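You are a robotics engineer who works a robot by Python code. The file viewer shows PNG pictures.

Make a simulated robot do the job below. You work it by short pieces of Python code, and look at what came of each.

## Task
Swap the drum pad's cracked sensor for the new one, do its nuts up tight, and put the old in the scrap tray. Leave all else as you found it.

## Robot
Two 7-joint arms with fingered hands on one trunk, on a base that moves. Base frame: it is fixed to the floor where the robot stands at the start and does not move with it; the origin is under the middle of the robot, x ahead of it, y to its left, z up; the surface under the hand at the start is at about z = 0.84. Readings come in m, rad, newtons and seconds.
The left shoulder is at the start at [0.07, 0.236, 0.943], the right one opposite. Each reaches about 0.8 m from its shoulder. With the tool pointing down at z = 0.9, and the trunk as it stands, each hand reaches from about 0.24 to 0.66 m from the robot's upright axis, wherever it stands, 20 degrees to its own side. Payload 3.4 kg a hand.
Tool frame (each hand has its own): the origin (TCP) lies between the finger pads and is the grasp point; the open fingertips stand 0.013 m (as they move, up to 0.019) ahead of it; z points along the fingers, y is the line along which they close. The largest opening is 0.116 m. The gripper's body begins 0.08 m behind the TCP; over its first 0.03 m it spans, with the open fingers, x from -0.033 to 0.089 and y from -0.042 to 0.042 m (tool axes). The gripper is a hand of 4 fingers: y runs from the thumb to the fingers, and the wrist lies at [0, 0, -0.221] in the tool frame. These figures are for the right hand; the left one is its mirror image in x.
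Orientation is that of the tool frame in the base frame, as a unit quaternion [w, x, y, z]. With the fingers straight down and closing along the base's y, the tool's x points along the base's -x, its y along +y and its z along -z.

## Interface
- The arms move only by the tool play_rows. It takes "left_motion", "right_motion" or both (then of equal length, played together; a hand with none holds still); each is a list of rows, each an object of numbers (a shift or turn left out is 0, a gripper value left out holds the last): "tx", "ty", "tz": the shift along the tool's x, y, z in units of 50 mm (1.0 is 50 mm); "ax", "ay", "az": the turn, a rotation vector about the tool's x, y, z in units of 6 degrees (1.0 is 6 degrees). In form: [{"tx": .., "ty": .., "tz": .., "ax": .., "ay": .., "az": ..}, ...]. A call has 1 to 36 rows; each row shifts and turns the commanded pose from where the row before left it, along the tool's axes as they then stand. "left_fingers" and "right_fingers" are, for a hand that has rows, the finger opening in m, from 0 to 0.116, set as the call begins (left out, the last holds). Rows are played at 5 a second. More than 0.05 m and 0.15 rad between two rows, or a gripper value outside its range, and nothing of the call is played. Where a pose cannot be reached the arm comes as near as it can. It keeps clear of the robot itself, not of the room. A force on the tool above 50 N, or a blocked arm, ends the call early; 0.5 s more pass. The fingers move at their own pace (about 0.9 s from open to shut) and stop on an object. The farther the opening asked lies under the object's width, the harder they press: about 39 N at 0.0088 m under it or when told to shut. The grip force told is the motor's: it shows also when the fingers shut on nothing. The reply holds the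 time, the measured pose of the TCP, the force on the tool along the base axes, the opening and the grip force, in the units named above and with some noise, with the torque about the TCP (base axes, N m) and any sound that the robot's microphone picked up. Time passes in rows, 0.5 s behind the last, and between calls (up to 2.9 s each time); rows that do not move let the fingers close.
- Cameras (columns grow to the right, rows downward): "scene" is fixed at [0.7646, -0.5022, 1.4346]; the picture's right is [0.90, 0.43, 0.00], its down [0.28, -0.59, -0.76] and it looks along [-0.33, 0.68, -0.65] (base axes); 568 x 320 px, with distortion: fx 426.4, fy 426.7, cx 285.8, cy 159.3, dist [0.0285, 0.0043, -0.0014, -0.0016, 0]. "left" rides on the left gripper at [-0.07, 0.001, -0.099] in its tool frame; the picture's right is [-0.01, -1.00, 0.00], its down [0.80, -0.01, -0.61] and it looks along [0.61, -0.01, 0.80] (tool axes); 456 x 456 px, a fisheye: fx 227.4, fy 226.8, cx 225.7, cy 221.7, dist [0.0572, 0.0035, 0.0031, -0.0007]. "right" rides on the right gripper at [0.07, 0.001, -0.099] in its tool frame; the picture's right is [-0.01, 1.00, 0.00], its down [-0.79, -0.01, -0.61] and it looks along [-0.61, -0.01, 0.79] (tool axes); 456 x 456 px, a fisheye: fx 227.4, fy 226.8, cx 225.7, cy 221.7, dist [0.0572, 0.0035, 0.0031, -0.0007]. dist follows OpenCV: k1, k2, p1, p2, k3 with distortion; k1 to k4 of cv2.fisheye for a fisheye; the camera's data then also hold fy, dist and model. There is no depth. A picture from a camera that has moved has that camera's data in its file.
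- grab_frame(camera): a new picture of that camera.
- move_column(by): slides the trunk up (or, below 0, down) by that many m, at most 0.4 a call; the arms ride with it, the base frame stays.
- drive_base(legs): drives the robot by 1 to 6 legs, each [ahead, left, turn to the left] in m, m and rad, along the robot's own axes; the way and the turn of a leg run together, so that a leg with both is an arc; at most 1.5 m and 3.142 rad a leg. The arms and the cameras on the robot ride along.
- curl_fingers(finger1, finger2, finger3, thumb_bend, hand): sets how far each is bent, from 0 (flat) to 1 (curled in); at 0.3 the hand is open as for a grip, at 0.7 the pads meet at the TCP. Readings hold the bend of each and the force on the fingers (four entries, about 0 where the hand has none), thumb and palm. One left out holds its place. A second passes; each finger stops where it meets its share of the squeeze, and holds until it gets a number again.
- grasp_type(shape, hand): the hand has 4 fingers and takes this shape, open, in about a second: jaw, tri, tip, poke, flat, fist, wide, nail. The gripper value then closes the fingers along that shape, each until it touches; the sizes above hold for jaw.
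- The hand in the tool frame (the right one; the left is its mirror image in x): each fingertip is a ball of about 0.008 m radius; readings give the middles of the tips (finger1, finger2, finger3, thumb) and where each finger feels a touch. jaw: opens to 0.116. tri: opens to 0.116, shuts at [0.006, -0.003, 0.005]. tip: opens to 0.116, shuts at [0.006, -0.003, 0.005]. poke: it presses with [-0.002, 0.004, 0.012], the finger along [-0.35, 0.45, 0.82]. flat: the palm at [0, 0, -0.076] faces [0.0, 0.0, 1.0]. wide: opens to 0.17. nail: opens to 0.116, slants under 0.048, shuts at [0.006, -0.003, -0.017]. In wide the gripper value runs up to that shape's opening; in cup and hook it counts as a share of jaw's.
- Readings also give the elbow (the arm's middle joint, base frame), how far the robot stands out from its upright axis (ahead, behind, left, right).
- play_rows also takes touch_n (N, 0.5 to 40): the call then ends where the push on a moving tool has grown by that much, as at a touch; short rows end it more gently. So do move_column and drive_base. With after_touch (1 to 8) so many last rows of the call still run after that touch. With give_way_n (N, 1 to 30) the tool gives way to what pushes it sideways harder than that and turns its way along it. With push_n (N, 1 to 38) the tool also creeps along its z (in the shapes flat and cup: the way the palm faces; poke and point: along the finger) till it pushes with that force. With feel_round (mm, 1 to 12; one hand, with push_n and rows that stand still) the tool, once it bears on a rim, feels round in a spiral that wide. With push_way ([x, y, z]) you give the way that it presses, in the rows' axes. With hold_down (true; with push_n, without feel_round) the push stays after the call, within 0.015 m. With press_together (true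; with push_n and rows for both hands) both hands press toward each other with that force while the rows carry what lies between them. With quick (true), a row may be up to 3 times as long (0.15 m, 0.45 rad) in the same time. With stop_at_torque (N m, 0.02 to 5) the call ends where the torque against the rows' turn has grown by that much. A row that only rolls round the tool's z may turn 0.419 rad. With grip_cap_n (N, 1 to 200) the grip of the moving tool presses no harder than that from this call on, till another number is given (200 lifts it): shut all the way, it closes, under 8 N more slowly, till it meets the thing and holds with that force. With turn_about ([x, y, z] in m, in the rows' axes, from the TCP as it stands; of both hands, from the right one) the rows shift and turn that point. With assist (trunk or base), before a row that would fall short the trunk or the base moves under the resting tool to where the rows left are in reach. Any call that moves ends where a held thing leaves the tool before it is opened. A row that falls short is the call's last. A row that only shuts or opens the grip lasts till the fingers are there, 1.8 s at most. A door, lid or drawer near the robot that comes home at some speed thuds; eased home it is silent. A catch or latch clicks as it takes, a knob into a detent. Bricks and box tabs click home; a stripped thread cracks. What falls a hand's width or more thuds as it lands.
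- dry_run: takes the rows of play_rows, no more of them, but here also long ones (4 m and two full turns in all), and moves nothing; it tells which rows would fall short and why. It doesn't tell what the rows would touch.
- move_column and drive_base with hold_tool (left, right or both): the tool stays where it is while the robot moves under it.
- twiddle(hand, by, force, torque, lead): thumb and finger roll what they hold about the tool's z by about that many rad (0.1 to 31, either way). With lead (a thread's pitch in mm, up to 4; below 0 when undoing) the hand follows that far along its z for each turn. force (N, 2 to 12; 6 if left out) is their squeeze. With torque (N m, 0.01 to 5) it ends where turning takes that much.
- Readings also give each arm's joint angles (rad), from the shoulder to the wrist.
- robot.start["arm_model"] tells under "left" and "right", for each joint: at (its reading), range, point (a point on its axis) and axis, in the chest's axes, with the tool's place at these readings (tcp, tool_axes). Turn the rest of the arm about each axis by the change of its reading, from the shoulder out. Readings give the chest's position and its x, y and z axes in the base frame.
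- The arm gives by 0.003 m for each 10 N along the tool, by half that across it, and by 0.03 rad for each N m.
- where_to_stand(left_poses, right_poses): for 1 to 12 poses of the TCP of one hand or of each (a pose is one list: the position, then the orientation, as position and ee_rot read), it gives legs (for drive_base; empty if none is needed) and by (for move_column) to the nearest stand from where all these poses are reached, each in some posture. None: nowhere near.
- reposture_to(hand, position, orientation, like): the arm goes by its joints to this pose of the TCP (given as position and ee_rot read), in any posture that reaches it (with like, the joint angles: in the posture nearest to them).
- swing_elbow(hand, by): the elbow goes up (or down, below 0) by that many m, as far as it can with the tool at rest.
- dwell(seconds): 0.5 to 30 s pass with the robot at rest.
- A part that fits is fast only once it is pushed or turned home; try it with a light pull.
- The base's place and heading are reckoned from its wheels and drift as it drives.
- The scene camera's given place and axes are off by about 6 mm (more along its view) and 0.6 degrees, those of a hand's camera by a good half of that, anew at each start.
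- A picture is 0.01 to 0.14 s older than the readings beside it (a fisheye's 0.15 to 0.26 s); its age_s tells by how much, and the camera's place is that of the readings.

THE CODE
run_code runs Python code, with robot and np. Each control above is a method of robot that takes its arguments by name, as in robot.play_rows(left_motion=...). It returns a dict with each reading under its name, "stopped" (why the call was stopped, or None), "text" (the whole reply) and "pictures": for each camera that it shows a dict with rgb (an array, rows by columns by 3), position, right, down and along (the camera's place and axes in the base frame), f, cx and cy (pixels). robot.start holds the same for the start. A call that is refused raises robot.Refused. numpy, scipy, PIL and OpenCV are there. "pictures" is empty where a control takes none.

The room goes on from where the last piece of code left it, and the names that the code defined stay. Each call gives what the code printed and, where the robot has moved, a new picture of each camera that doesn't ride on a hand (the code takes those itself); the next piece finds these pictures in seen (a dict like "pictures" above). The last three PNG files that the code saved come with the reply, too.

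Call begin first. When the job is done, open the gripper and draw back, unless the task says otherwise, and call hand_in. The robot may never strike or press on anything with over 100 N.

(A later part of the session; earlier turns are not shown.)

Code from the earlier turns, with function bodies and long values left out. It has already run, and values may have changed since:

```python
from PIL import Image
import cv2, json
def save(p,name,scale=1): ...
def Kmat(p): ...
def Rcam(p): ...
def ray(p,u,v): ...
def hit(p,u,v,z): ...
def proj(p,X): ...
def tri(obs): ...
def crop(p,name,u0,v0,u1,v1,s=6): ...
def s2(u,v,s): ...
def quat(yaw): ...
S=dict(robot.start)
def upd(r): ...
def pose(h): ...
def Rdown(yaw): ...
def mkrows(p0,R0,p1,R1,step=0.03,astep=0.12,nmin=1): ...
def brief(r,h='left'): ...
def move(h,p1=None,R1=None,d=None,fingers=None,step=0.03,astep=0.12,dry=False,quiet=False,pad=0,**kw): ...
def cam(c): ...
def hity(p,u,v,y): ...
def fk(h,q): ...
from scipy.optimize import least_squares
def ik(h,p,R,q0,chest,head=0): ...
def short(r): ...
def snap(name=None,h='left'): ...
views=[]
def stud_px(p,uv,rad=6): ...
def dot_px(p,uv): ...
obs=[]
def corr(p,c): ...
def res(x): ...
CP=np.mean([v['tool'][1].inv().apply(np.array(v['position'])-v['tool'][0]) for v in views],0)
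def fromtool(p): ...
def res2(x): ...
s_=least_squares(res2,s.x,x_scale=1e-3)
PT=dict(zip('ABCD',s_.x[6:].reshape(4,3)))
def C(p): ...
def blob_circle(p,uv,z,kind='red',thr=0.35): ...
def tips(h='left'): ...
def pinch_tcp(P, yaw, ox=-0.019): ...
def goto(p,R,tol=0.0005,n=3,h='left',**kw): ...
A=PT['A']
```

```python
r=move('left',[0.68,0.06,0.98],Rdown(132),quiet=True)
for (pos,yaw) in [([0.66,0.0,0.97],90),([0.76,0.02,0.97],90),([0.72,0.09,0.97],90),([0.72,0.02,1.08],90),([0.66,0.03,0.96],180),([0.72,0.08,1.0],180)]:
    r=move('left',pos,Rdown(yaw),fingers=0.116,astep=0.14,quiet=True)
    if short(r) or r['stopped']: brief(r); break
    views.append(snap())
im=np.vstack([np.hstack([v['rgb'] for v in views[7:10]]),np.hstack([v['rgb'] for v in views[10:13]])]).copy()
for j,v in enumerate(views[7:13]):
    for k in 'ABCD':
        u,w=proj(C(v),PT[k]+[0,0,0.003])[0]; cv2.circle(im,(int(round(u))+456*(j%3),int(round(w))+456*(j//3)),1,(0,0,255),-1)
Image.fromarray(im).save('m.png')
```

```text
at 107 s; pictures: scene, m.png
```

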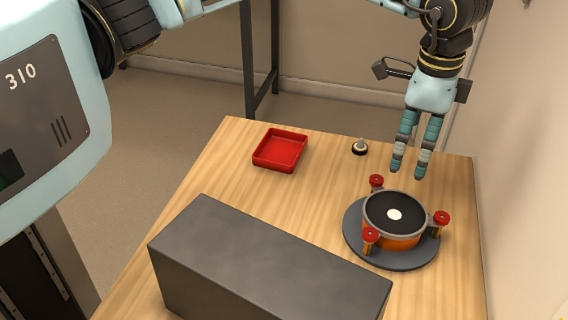

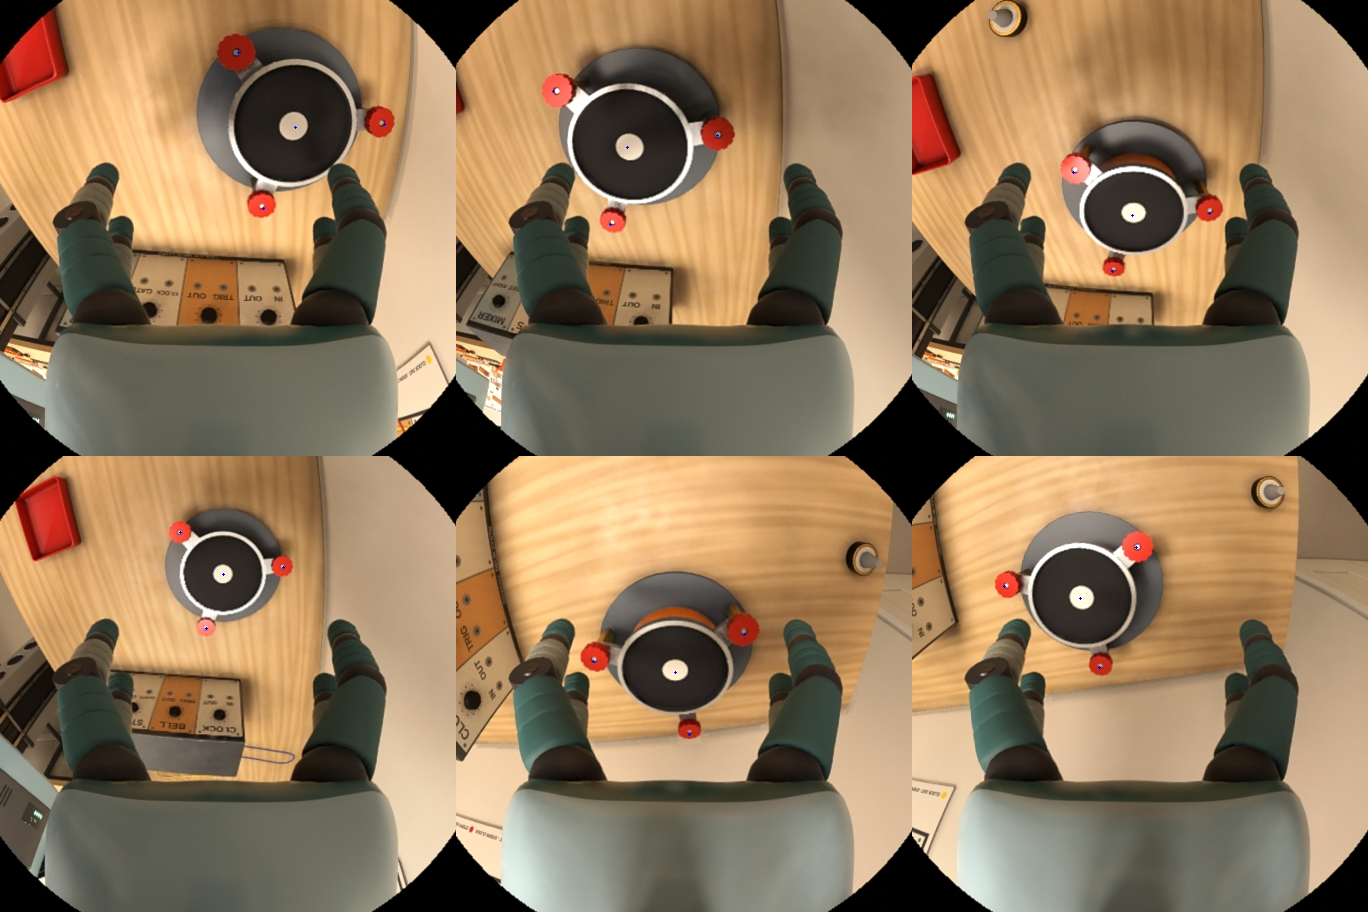

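```python
for i in range(7,13):
    for k in 'ABCD':
        uv=proj(C(views[i]),PT[k])[0]
        d=np.linalg.norm(views[i]['position']-PT[k])
        q=dot_px(views[i],uv) if k=='D' else stud_px(views[i],uv,rad=min(6,1.15/d))
        obs.append((i,k,q))
s3=least_squares(res2,s_.x,x_scale=1e-3)
print(s3.x[:6], s3.x[6:].reshape(4,3), np.sqrt(np.mean((s3.fun[:-6]*.6)**2)))
print(np.sqrt(np.diag(np.linalg.inv(s3.jac.T@s3.jac))))
CAL=s3.x[:6].copy(); PT=dict(zip('ABCD',s3.x[6:].reshape(4,3)))
for k in 'ABC': print(k,np.linalg.norm((PT[k]-PT['D'])[:2]),np.degrees(np.arctan2(*(PT[k]-PT['D'])[1::-1])))
def circ(c,r,z,n=90):
    a=np.linspace(0,2*np.pi,n,endpoint=False); return np.c_[c[0]+r*np.cos(a),c[1]+r*np.sin(a),np.full(n,z)]
def overlay(p,pts,box,s=6,col=(0,255,0)):
    u0,v0,u1,v1=box
    im=np.array(Image.fromarray(p['rgb']).crop(box).resize(((u1-u0)*s,(v1-v0)*s),Image.BICUBIC))
    for X in pts:
        for u,v in proj(p,X): cv2.circle(im,(int(round((u-u0+.5)*s)),int(round((v-v0+.5)*s))),1,col,-1)
    return im
D=PT['D']
Image.fromarray(overlay(C(views[11]),[circ(D,0.052,D[2]+0.002),circ(D,0.047,D[2]+.002),circ(PT['A'],0.012,0.903,30),circ(PT['C'],0.012,0.903,30)],(110,100,320,300),6)).save('m.png')
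Image.fromarray(overlay(C(views[1]),[circ(D,0.052,D[2]+0.002),circ(D,0.047,D[2]+.002),circ(PT['A'],0.012,0.903,30),circ(PT['C'],0.012,0.903,30)],(130,0,340,200),6)).save('m2.png')
```

```text
[ 0.001   0.0004  0.0002  0.0075 -0.0038 -0.0012] [[ 0.6681  0.0814  0.8957]
 [ 0.79    0.0419  0.8964]
 [ 0.6949 -0.0441  0.8959]
 [ 0.7177  0.0263  0.8804]] 0.37319861340459004
[0.0005 0.0018 0.0024 0.0022 0.0023 0.002  0.0002 0.0002 0.003  0.0003
 0.0002 0.003  0.0002 0.0003 0.003  0.0002 0.0002 0.003 ]
A 0.074109939447895 132.0272603627794
B 0.0739354804984138 12.136032470926649
C 0.0739809138704068 -107.92635026211069
at 107 s; pictures: m.png, m2.png
```

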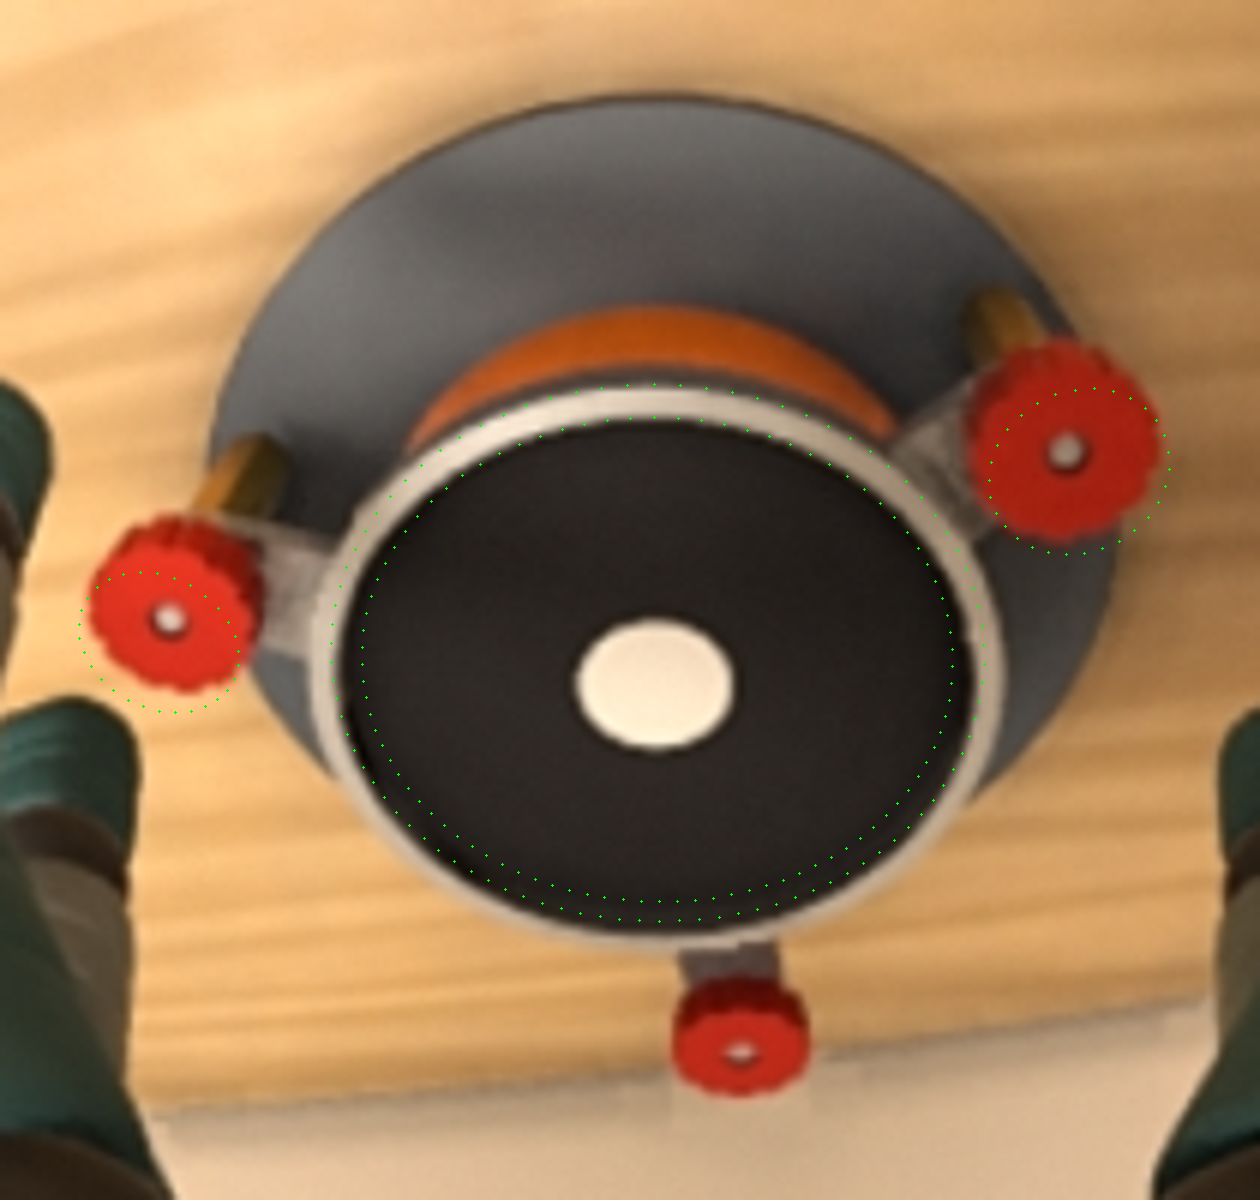

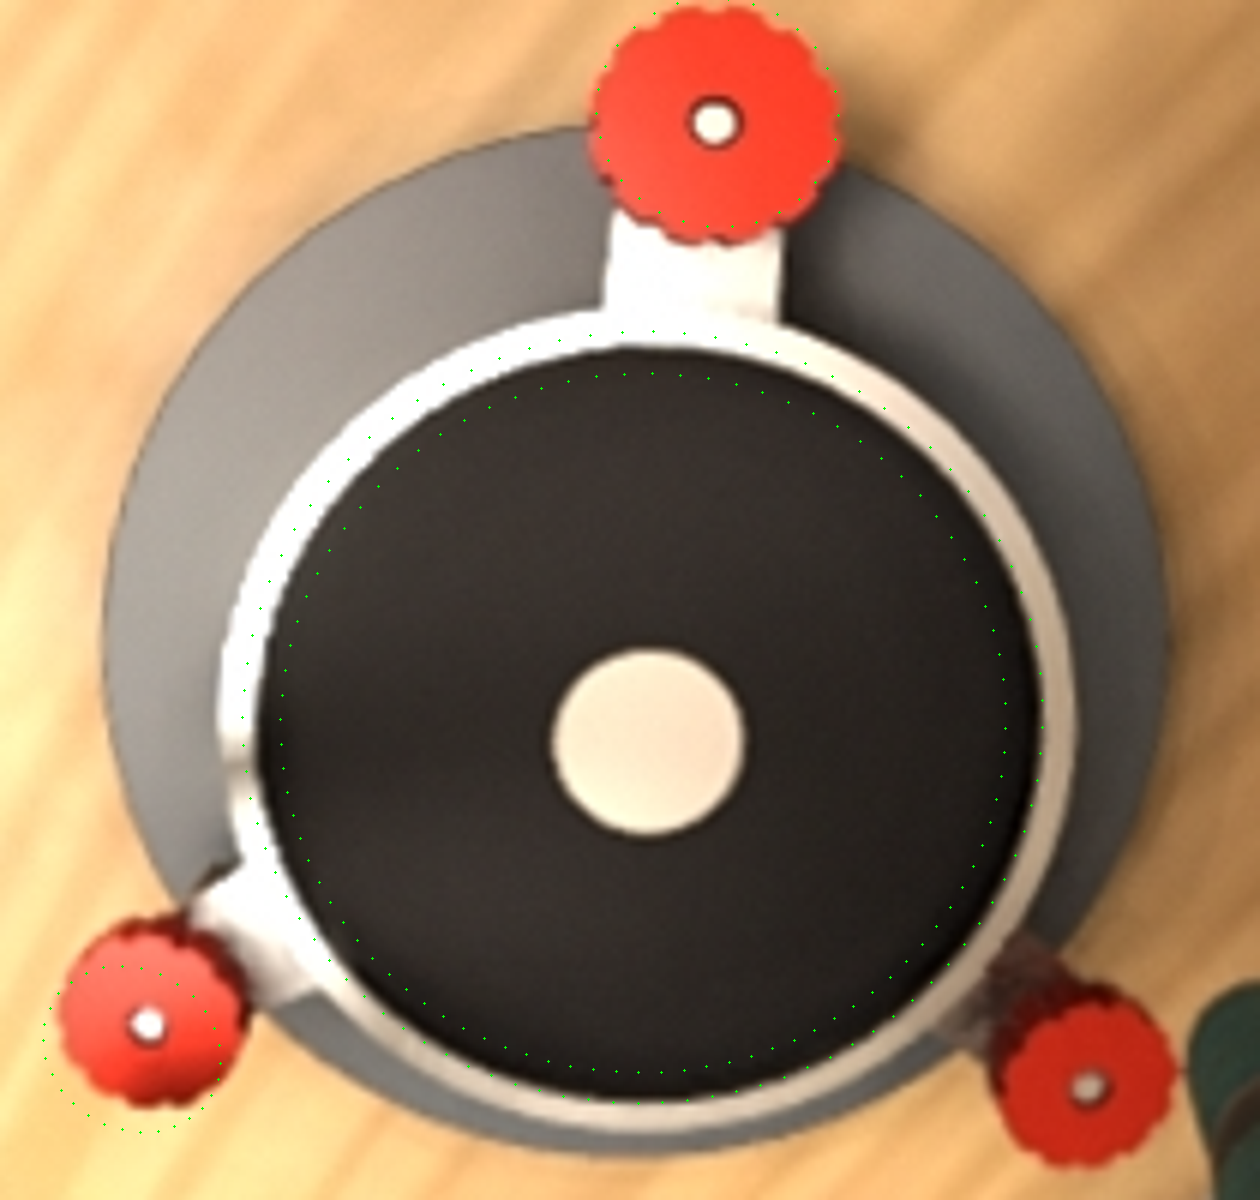

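```python
def ortho(p,z,x0,x1,y0,y1,res=0.0005):
    xs=np.arange(x0,x1,res); ys=np.arange(y1,y0,-res)
    XX,YY=np.meshgrid(xs,ys); uv=proj(p,np.c_[XX.ravel(),YY.ravel(),np.full(XX.size,z)]).astype(np.float32)
    return cv2.remap(np.asarray(p['rgb']),uv[:,0].reshape(XX.shape),uv[:,1].reshape(XX.shape),cv2.INTER_CUBIC)
def hp(im):
    g=im.astype(np.float32).mean(2); return cv2.GaussianBlur(g,(0,0),1.5)-cv2.GaussianBlur(g,(0,0),8)
def ncc(a,b): a=a-a.mean(); b=b-b.mean(); return float((a*b).sum()/np.sqrt((a*a).sum()*(b*b).sum()))
for (i,j,box) in [(7,8,(0.57,0.62,0.05,0.12)),(9,11,(0.60,0.68,0.11,0.16)),(7,12,(0.58,0.66,0.10,0.15)),(11,8,(0.56,0.62,0.03,0.12)),(11,10,(0.54,0.62,-0.03,0.1))]:
    zs=np.arange(0.82,0.86,0.001); sc=[ncc(hp(ortho(C(views[i]),z,*box)),hp(ortho(C(views[j]),z,*box))) for z in zs]
    print(i,j,zs[np.argmax(sc)].round(4),round(max(sc),2))
# fingertips in picture
v=C(views[7]); pt,Rt=v['tool']
T=pt+Rt.apply(np.array(S['left_fingertips']))
im=np.array(Image.fromarray(v['rgb']).resize((456*3,456*3),Image.BICUBIC))
for t in T:
    d=t-v['position']; d/=np.linalg.norm(d); a=np.cross(d,[0,0,1]); a/=np.linalg.norm(a); b=np.cross(d,a)
    an=np.linspace(0,2*np.pi,30)
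    for u,w in proj(v,t+0.008*(np.outer(np.cos(an),a)+np.outer(np.sin(an),b))): cv2.circle(im,(int((u+.5)*3),int((w+.5)*3)),1,(0,255,0),-1)
Image.fromarray(im[400:900,150:1200]).save('m.png')
```

```text
7 8 0.831 0.88
9 11 0.834 0.81
7 12 0.82 0.14
11 8 0.833 0.94
11 10 0.835 0.94
at 107 s; pictures: m.png
```

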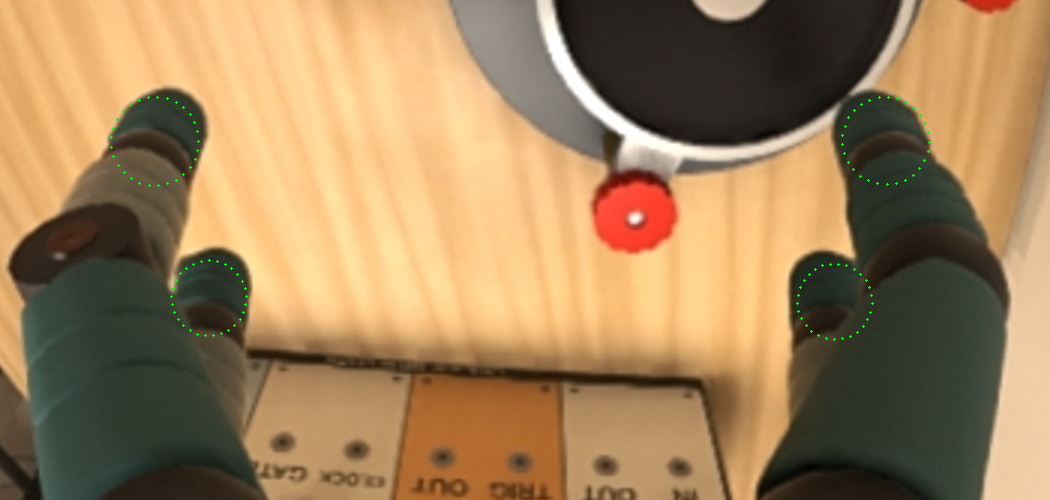

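```python
CP=CP+np.array([0,0,-0.0066]); 
for k in PT: PT[k]=PT[k]+[0,0,0.0066]
for k in 'ABCD':
    print(k,tri([(C(views[i]),*q) for i,kk,q in obs if kk==k])[0],PT[k])
D=PT['D']
v=C(views[7]); pt,Rt=v['tool']
T=pt+Rt.apply(np.array(S['left_fingertips']))
im=np.array(Image.fromarray(v['rgb']).resize((456*3,456*3),Image.BICUBIC))
for t in T:
    d=t-v['position']; d/=np.linalg.norm(d); a=np.cross(d,[0,0,1]); a/=np.linalg.norm(a); b=np.cross(d,a)
    an=np.linspace(0,2*np.pi,30)
    for u,w in proj(v,t+0.008*(np.outer(np.cos(an),a)+np.outer(np.sin(an),b))): cv2.circle(im,(int((u+.5)*3),int((w+.5)*3)),1,(0,255,0),-1)
Image.fromarray(im[400:900,150:1200]).save('m.png')
Image.fromarray(overlay(C(views[11]),[circ(D,0.054,D[2]+0.0045),circ(D,0.0495,D[2]+.0045),circ(PT['A'],0.0125,0.903,30),circ(PT['C'],0.0125,0.903,30),circ(PT['B'],0.0125,0.895,30),circ(D,0.085,0.846)],(110,100,320,300),6)).save('m2.png')
```

```text
A [0.668  0.0814 0.9023] [0.6681 0.0814 0.9023]
B [0.79   0.0419 0.903 ] [0.79   0.0419 0.903 ]
C [ 0.6949 -0.044   0.9025] [ 0.6949 -0.0441  0.9025]
D [0.7177 0.0263 0.887 ] [0.7177 0.0263 0.887 ]
at 107 s; pictures: m.png, m2.png
```

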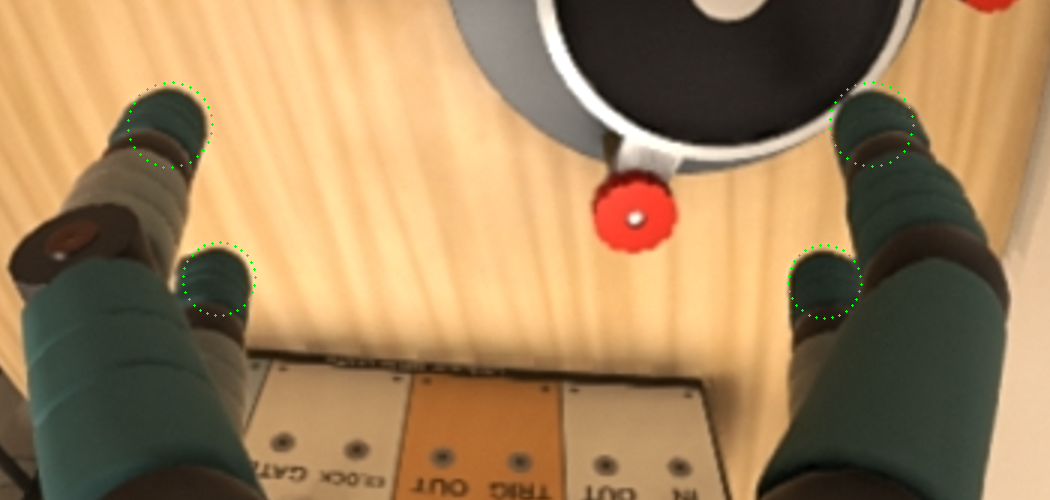

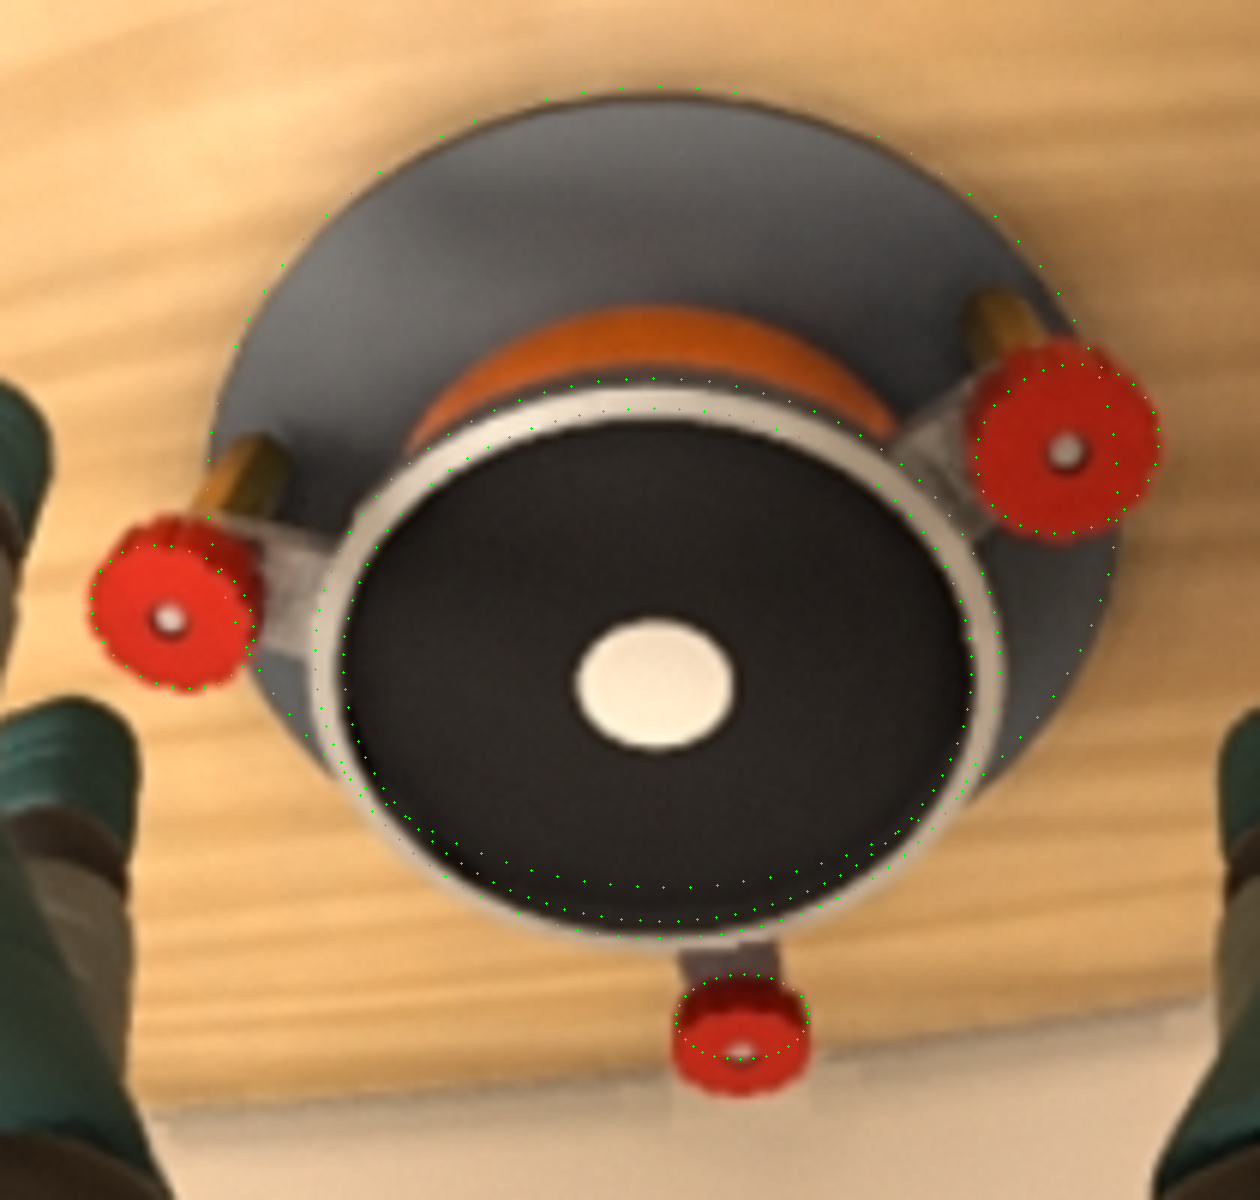

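```python
import time
PIN=np.array([-0.019,0,0.0045])
def ptcp(P,yaw): return np.array(P)-Rdown(yaw).apply(PIN)
def pinch_pt():
    p,R=pose('left'); return p+R.apply(PIN)
def yawnow():
    x=pose('left')[1].apply([-1,0,0]); return np.degrees(np.arctan2(x[1],x[0]))
A=PT['A']
r=move('left',[0.68,0.09,0.99],Rdown(70),fingers=0.04,astep=0.14,quiet=True)
goto(ptcp([A[0],A[1],0.94],-48),Rdown(-48),astep=0.14)
pl=snap('left.png')
print('stud',hit(C(pl),*stud_px(pl,proj(C(pl),A)[0],rad=7),0.9025),A)
goto(ptcp([A[0],A[1],0.8995],-48),Rdown(-48),step=0.01,touch_n=4)
pl=snap('left2.png'); print(tips(),S['left_joint angles'])
ps=cam('scene'); crop(ps,'c1.png',320,120,460,260,7)
```

```text
t=115.3 left p=[0.6544 0.0964 0.9436] yaw=-47.9 z=[ 0.  0. -1.] F=[0.2, 0.2, -0.2] T=[-0.02, 0.01, 0.0] open=0.0393 grip=0.0 stop=None
   | left joints allow a turn about the tool's z of: [1.047, -4.887]
stud [0.669  0.0812 0.9025] [0.6681 0.0814 0.9023]
t=119.4 left p=[0.6566 0.0952 0.9045] yaw=-48.1 z=[ 0.003  0.003 -1.   ] F=[0.5, 0.8, -0.3] T=[0.01, 0.0, 0.0] open=0.0393 grip=0.0 stop=None
   | left joints allow a turn about the tool's z of: [1.047, -4.887]
[[0.6906 0.0996 0.8997]
 [0.6649 0.128  0.9006]
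 [0.6233 0.0905 0.9002]
 [0.6484 0.0631 0.8993]] [1.754, 1.332, -1.929, 1.812, -1.578, 1.381, -1.932]
at 120 s; pictures: scene, left.png, left2.png, c1.png
```

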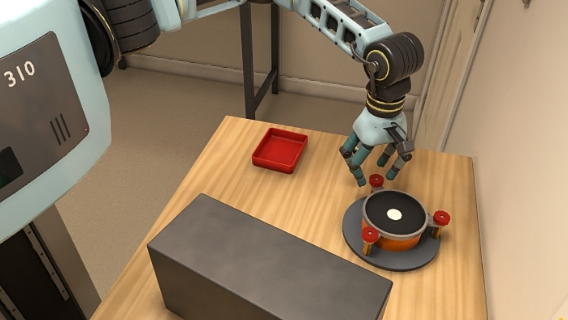

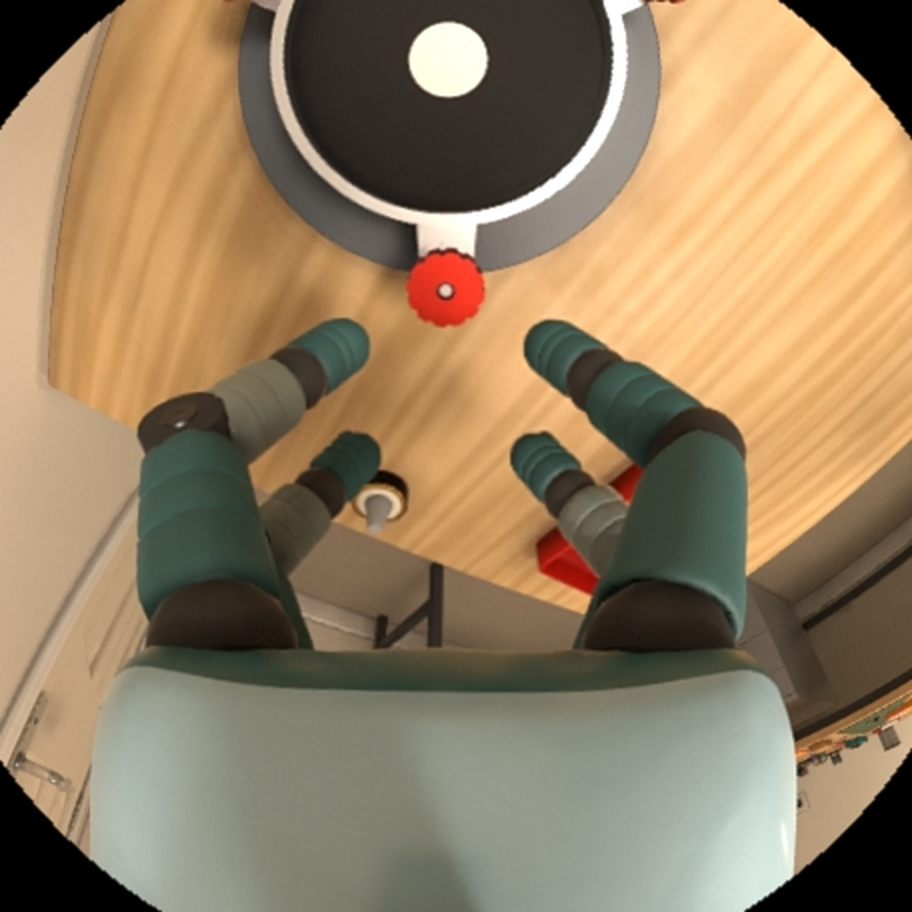

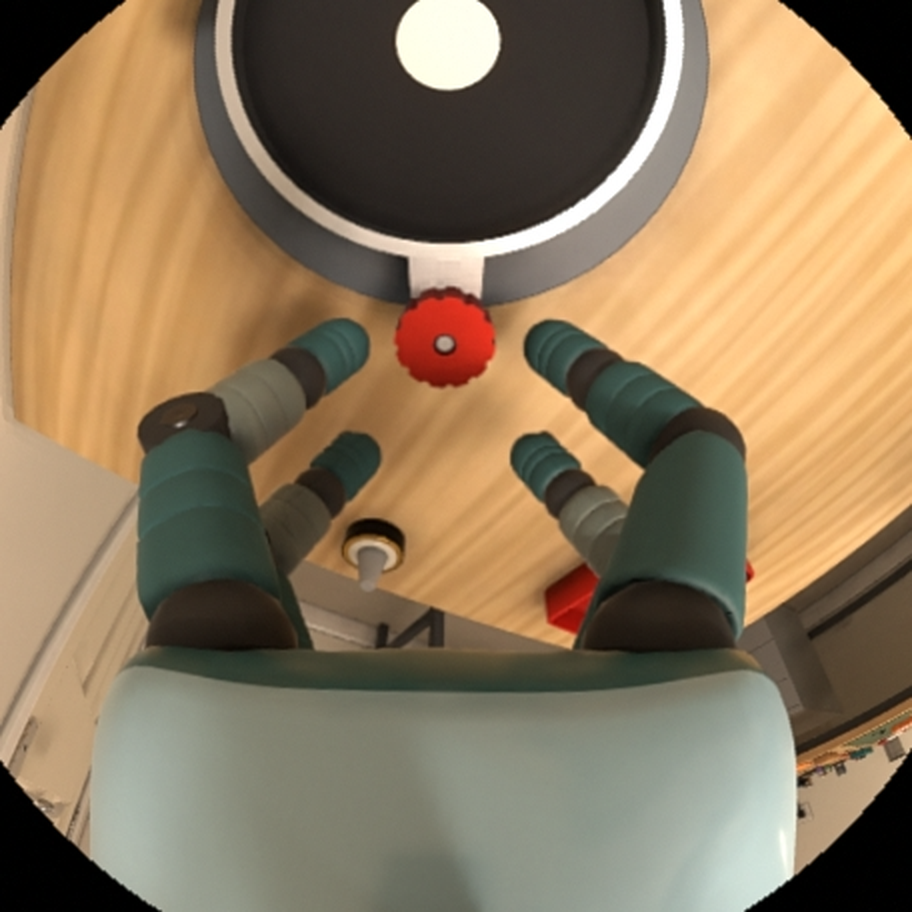

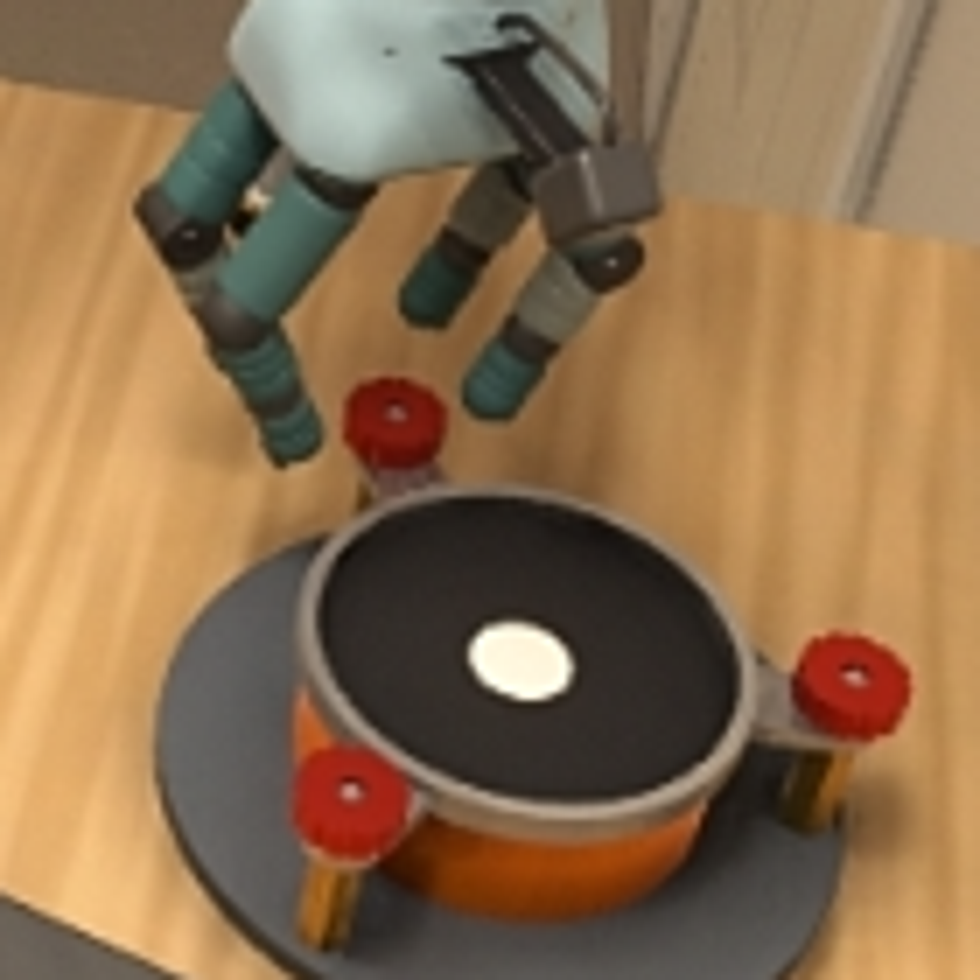

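```python
def still(n=5,fingers=None,**kw):
    a={'left_motion':[{'tx':0.0}]*n}
    if fingers is not None: a['left_fingers']=fingers
    return upd(robot.play_rows(**a,**kw))
def wrench():
    # force, and torque about the pinch point
    F=np.array(S['left_force']); T=np.array(S['left_torque']); p,R=pose('left')
    return F,T-np.cross(R.apply(PIN),F)
def st(r=None):
    F,T=wrench(); print(f"pin={pinch_pt()} yaw={yawnow():.1f} F={F} T={T.round(3)} open={S['left_opening']} grip={S['left_grasp_force']} ff={S['left_finger forces']}", (r or {}).get('stopped') or '')
    if r:
        for k in r:
            if 'sound' in k or 'heard' in k or 'micro' in k: print('   SOUND',k,r[k])
r=still(10); st(r)
r=still(10,fingers=0.0,grip_cap_n=10); st(r); print(r['text'])
pl=snap('left.png')
```

```text
pin=[0.6694 0.0813 0.9   ] yaw=-48.1 F=[-0.1 -0.1 -0.2] T=[-0.022 -0.003  0.033] open=0.0393 grip=0.1 ff=[0.0, 0.1, 0.1, 0.1, 0.0, 0.0] 
pin=[0.6693 0.0815 0.8997] yaw=-48.1 F=[-0.2  0.8  0.9] T=[0.039 0.031 0.003] open=0.0157 grip=9.9 ff=[8.6, 0.1, 0.1, 0.0, 8.4, 0.1] 
time_s: 124.8
left_position: [0.6566, 0.0956, 0.9042]
left_ee_rot: [0.0, 0.407, 0.913, 0.002]
left_force: [-0.2, 0.8, 0.9]
left_mean force: [-0.13, 0.03, -0.05]
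left_torque: [0.03, 0.02, 0.01]
left_opening: 0.0157
left_grasp_force: 9.9
left_shape: tip
left_bend: [0.63, 0.71, 0.72, 0.62]
left_finger forces: [8.6, 0.1, 0.1, 0.0, 8.4, 0.1]
left_fingertips: [[-0.0183, 0.0191, 0.0044], [0.0184, 0.0069, 0.0043], [0.0182, -0.0044, 0.0032], [-0.0186, -0.0185, 0.0043]]
left_touch: [[-0.0192, 0.0127, 0.0044], -, -, [-0.0188, -0.0129, 0.0037]]
left_joint angles: [1.752, 1.332, -1.929, 1.812, -1.578, 1.381, -1.932]
left_elbow: [0.3752, 0.2059, 1.1826]
right_position: [0.5322, -0.6159, 1.2089]
right_ee_rot: [0.04, -0.038, 0.998, 0.01]
right_force: [-0.5, 0.6, 0.3]
right_mean force: [-0.19, 0.05, 0.11]
right_torque: [-0.02, 0.04, 0.0]
right_opening: 0.1159
right_grasp_force: 0.0
right_shape: jaw
right_bend: [0.3, 0.3, 0.3, 0.3]
right_finger forces: [0.1, 0.0, 0.0, 0.0, 0.0, 0.0]
right_fingertips: [[0.019, 0.0662, 0.0046], [-0.0194, 0.0653, 0.0047], [-0.0196, -0.0667, 0.0048], [0.0187, -0.0661, 0.0042]]
right_joint angles: [2.965, 1.309, -2.194, 2.023, -0.972, 2.009, 2.25]
right_elbow: [0.3111, -0.7806, 1.2655]
left joints allow a turn about the tool's z of: [1.047, -4.887]
trunk travel left (down, up): [-0.68, 0.26]
robot x, y, heading: [0.2117, -0.2903, -0.004]
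stands out: [0.515, 0.263, 0.561, 0.564]
chest position: [0.214, -0.2882, 1.1769]
chest axes: [[1.0, -0.0029, -0.0018], [0.0029, 1.0, -0.0003], [0.0018, 0.0003, 1.0]]
at 125 s; pictures: scene, left.png
```

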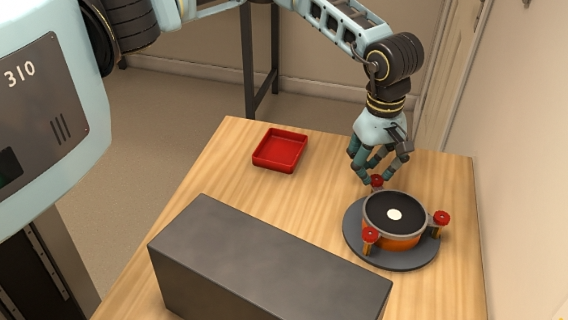

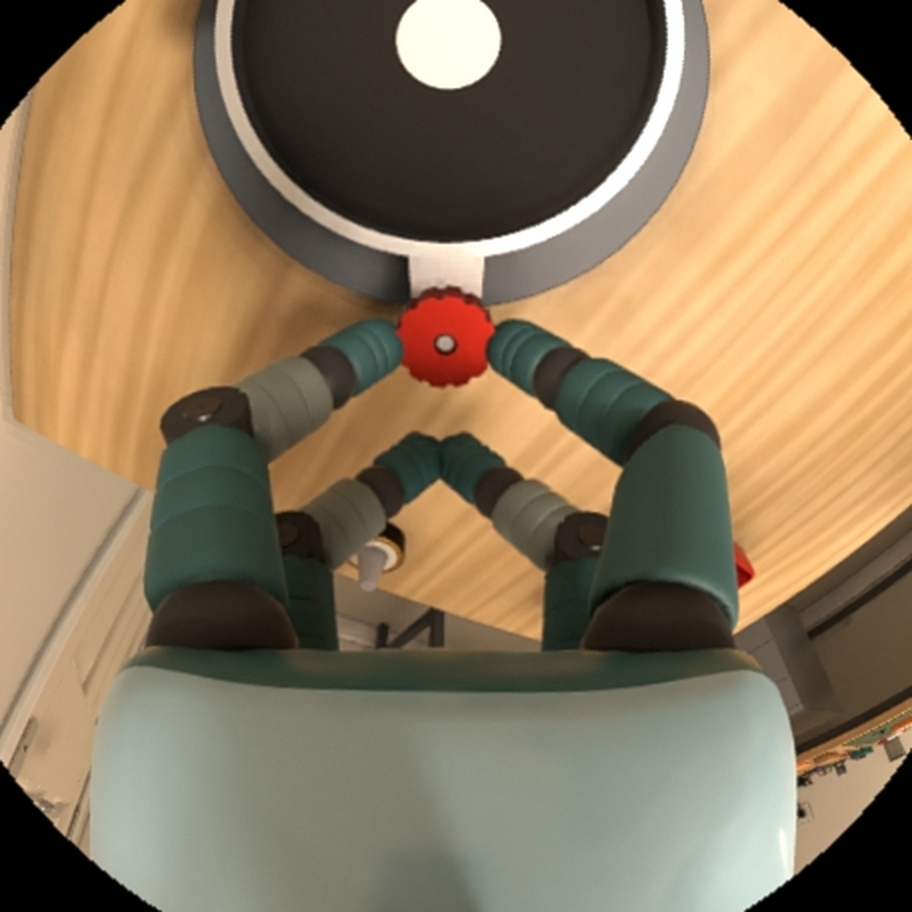

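```python
def turn(deg,dz=0.0,rate=6.0,pad=0,**kw):
    # deg>0: anticlockwise from above, about the pinch; dz>0 up
    n=max(1,int(np.ceil(abs(deg)/rate)))
    rows=[dict(az=float(-deg/n/6),tz=float(-dz/n/0.05)) for i in range(n)]+[{'tx':0.0}]*pad
    return upd(robot.play_rows(left_motion=rows,turn_about=[-0.0187,0,0.0045],**kw))
def avgw(n=4):
    Fs=[];Ts=[]
    for i in range(n):
        upd(robot.dwell(seconds=0.5)); F,T=wrench(); Fs.append(F);Ts.append(T)
    return np.mean(Fs,0),np.mean(Ts,0)
def nutlook(P,p=None,nl=12):
    # centre, and phase of the lobes (deg), of the nut whose top centre is near P
    if p is None: p=cam('left'); p['tool']=pose('left')
    v=C(p); uv=stud_px(p,proj(v,P)[0],rad=8); c=hit(v,*uv,P[2])
    an=np.radians(np.arange(0,360,2)); rs=np.arange(0.0105,0.0140,0.00025)
    im=np.asarray(p['rgb']).astype(np.float32); red=(im[...,0]-1.5*im[...,1])
    prof=[]
    for rr in rs:
        q=proj(v,np.c_[c[0]+rr*np.cos(an),c[1]+rr*np.sin(an),np.full(len(an),P[2])]).astype(np.float32)
        prof.append(cv2.remap(red,q[:,:1],q[:,1:],cv2.INTER_LINEAR)[:,0])
    prof=np.clip(np.array(prof),0,None).mean(0); prof=prof-np.convolve(np.r_[prof[-7:],prof,prof[:7]],np.ones(15)/15,'valid')
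    y=np.radians(yawnow()); w=np.abs(np.cos(an-y))>0.5
    sp={k:np.sum((prof*np.exp(1j*k*an))[w]) for k in range(9,19)}
    return c,np.degrees(np.angle(sp[nl]))/nl,{k:int(abs(x)) for k,x in sp.items()}
def padlook(p=None):
    if p is None: p=cam('left'); p['tool']=pose('left')
    v=C(p); return hit(v,*dot_px(v,proj(v,PT['D'])[0]),PT['D'][2])
print(nutlook(A),padlook())
r=still(8,fingers=0.0,grip_cap_n=22); st(r); print(avgw(6))
for i in range(6):
    r=turn(3); F,T=avgw(4); c,ph,_=nutlook(A); print(round(yawnow(),1),F.round(1),T.round(3),c,round(ph,1),padlook(),S['left_finger forces'],r['stopped'])
pl=snap('left.png')
```

```text
(array([0.6704, 0.081 , 0.9023]), np.float64(2.634489642127131), {9: 100, 10: 295, 11: 65, 12: 567, 13: 69, 14: 249, 15: 21, 16: 55, 17: 100, 18: 8}) [0.7195 0.0264 0.887 ]
pin=[0.6672 0.0825 0.9003] yaw=-48.0 F=[-0.7  1.   1.3] T=[0.044 0.023 0.017] open=0.0159 grip=22.0 ff=[20.4, 0.1, 0.0, 0.0, 20.6, 0.1] 
(array([-1.1667,  1.15  , -0.35  ]), array([ 0.0165, -0.0097, -0.0165]))
-45.2 [-3.5  0.6  0.2] [0.01  0.004 0.007] [0.6684 0.082  0.9023] 2.9 [0.7179 0.0267 0.887 ] [19.5, 0.0, 0.1, 0.0, 21.5, 0.0] None
-41.7 [-2.6  2.6  0.6] [ 0.036  0.029 -0.049] [0.6688 0.0818 0.9023] 5.0 [0.7183 0.0268 0.887 ] [19.7, 0.0, 0.0, 0.0, 20.7, 0.1] None
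-39.2 [-3.8  1.4 -0.2] [ 0.006  0.021 -0.053] [0.6681 0.0823 0.9023] 7.6 [0.7174 0.0273 0.887 ] [19.1, 0.0, 0.0, 0.0, 21.4, 0.0] None
-35.9 [-4.8  1.6 -0.1] [ 0.014  0.011 -0.057] [0.6686 0.0823 0.9023] 10.6 [0.7187 0.0266 0.887 ] [19.3, 0.0, 0.1, 0.0, 21.6, 0.1] None
-33.0 [-5.1  1.  -0.6] [ 0.009  0.01  -0.034] [0.6685 0.0827 0.9023] 13.4 [0.7185 0.0273 0.887 ] [19.4, 0.0, 0.1, 0.1, 21.6, 0.0] None
-30.0 [-5.3  0.2 -0.2] [ 0.017  0.022 -0.033] [0.669  0.0815 0.9023] -13.5 [0.7194 0.0258 0.887 ] [19.5, 0.0, 0.0, 0.0, 21.8, 0.1] None
at 148 s; pictures: scene, left.png
```

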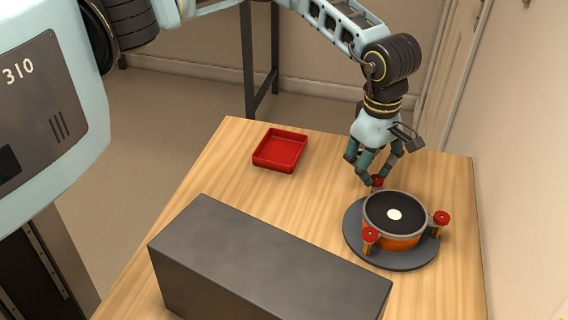

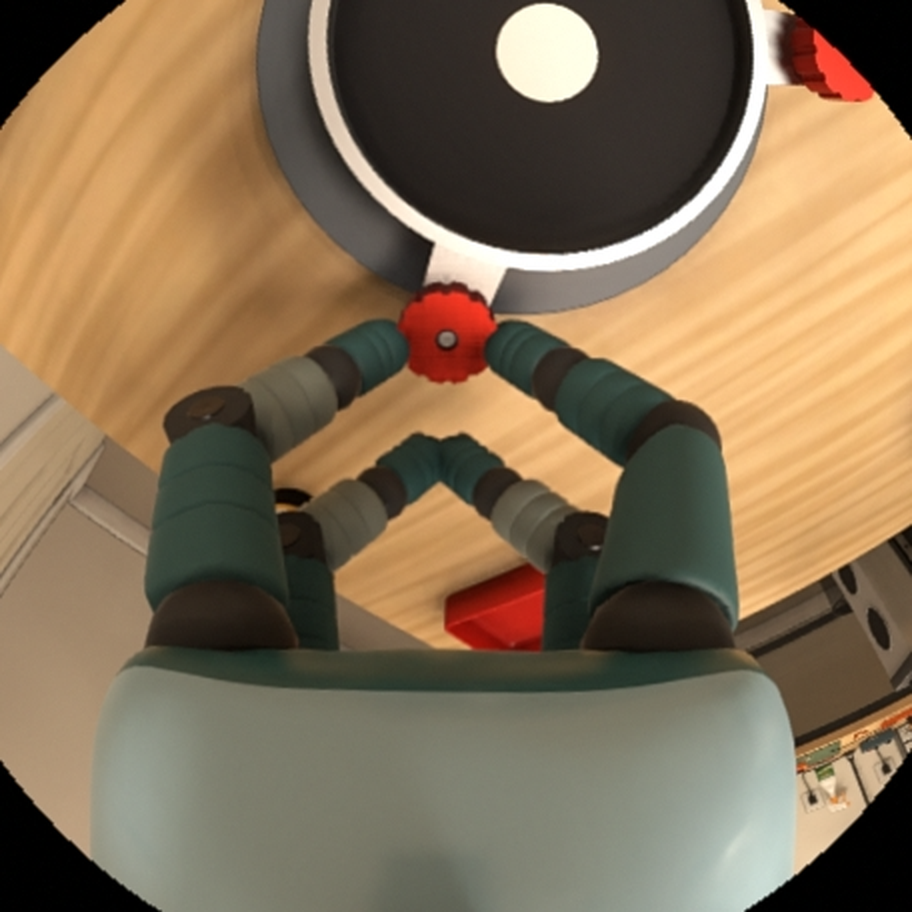

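```python
for i in range(4):
    r=turn(6); F,T=avgw(4); c,ph,_=nutlook(A); print(round(yawnow(),1),pinch_pt(),F.round(1),T.round(3),c,round(ph,1),S['left_finger forces'],r['stopped'])
pl=snap('left.png'); print(S['left_touch'],S['left_fingertips'])
r=still(5,fingers=0.034); st(r); print(nutlook(A))
```

```text
-24.0 [0.6667 0.082  0.8992] [-5.8  1.   0.2] [ 0.034  0.012 -0.018] [0.6688 0.081  0.9023] -7.5 [19.6, 0.0, 0.1, 0.0, 21.8, 0.1] None
-17.9 [0.6665 0.0824 0.8994] [-4.2  1.6  0. ] [-0.025  0.021 -0.002] [0.6689 0.0815 0.9023] -1.4 [20.0, 0.0, 0.0, 0.0, 20.7, 0.0] None
-12.2 [0.6652 0.082  0.9008] [-5.   0.  -0.2] [-0.018  0.01  -0.043] [0.6673 0.0815 0.9023] 4.7 [19.4, 0.0, 0.1, 0.1, 20.8, 0.1] None
-5.7 [0.666  0.083  0.8994] [-6.2 -0.2  0.5] [-0.031  0.017 -0.008] [0.6684 0.0826 0.9023] 11.0 [20.1, 0.1, 0.0, 0.0, 20.8, 0.1] None
[[-0.0202, 0.0118, 0.0041], None, None, [-0.02, -0.0125, 0.0042]] [[-0.0188, 0.0167, 0.0038], [0.0195, 0.0067, 0.003], [0.0188, -0.0022, 0.003], [-0.0191, -0.0179, 0.0041]]
pin=[0.6668 0.0825 0.899 ] yaw=-5.7 F=[0.2 0.  0.6] T=[ 0.011  0.002 -0.03 ] open=0.034 grip=0.1 ff=[0.1, 0.0, 0.0, 0.0, 0.0, 0.1] 
(array([0.6691, 0.0825, 0.9023]), np.float64(10.986712757191292), {9: 12, 10: 104, 11: 313, 12: 532, 13: 386, 14: 412, 15: 79, 16: 11, 17: 84, 18: 69})
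at 163 s; pictures: scene, left.png
```

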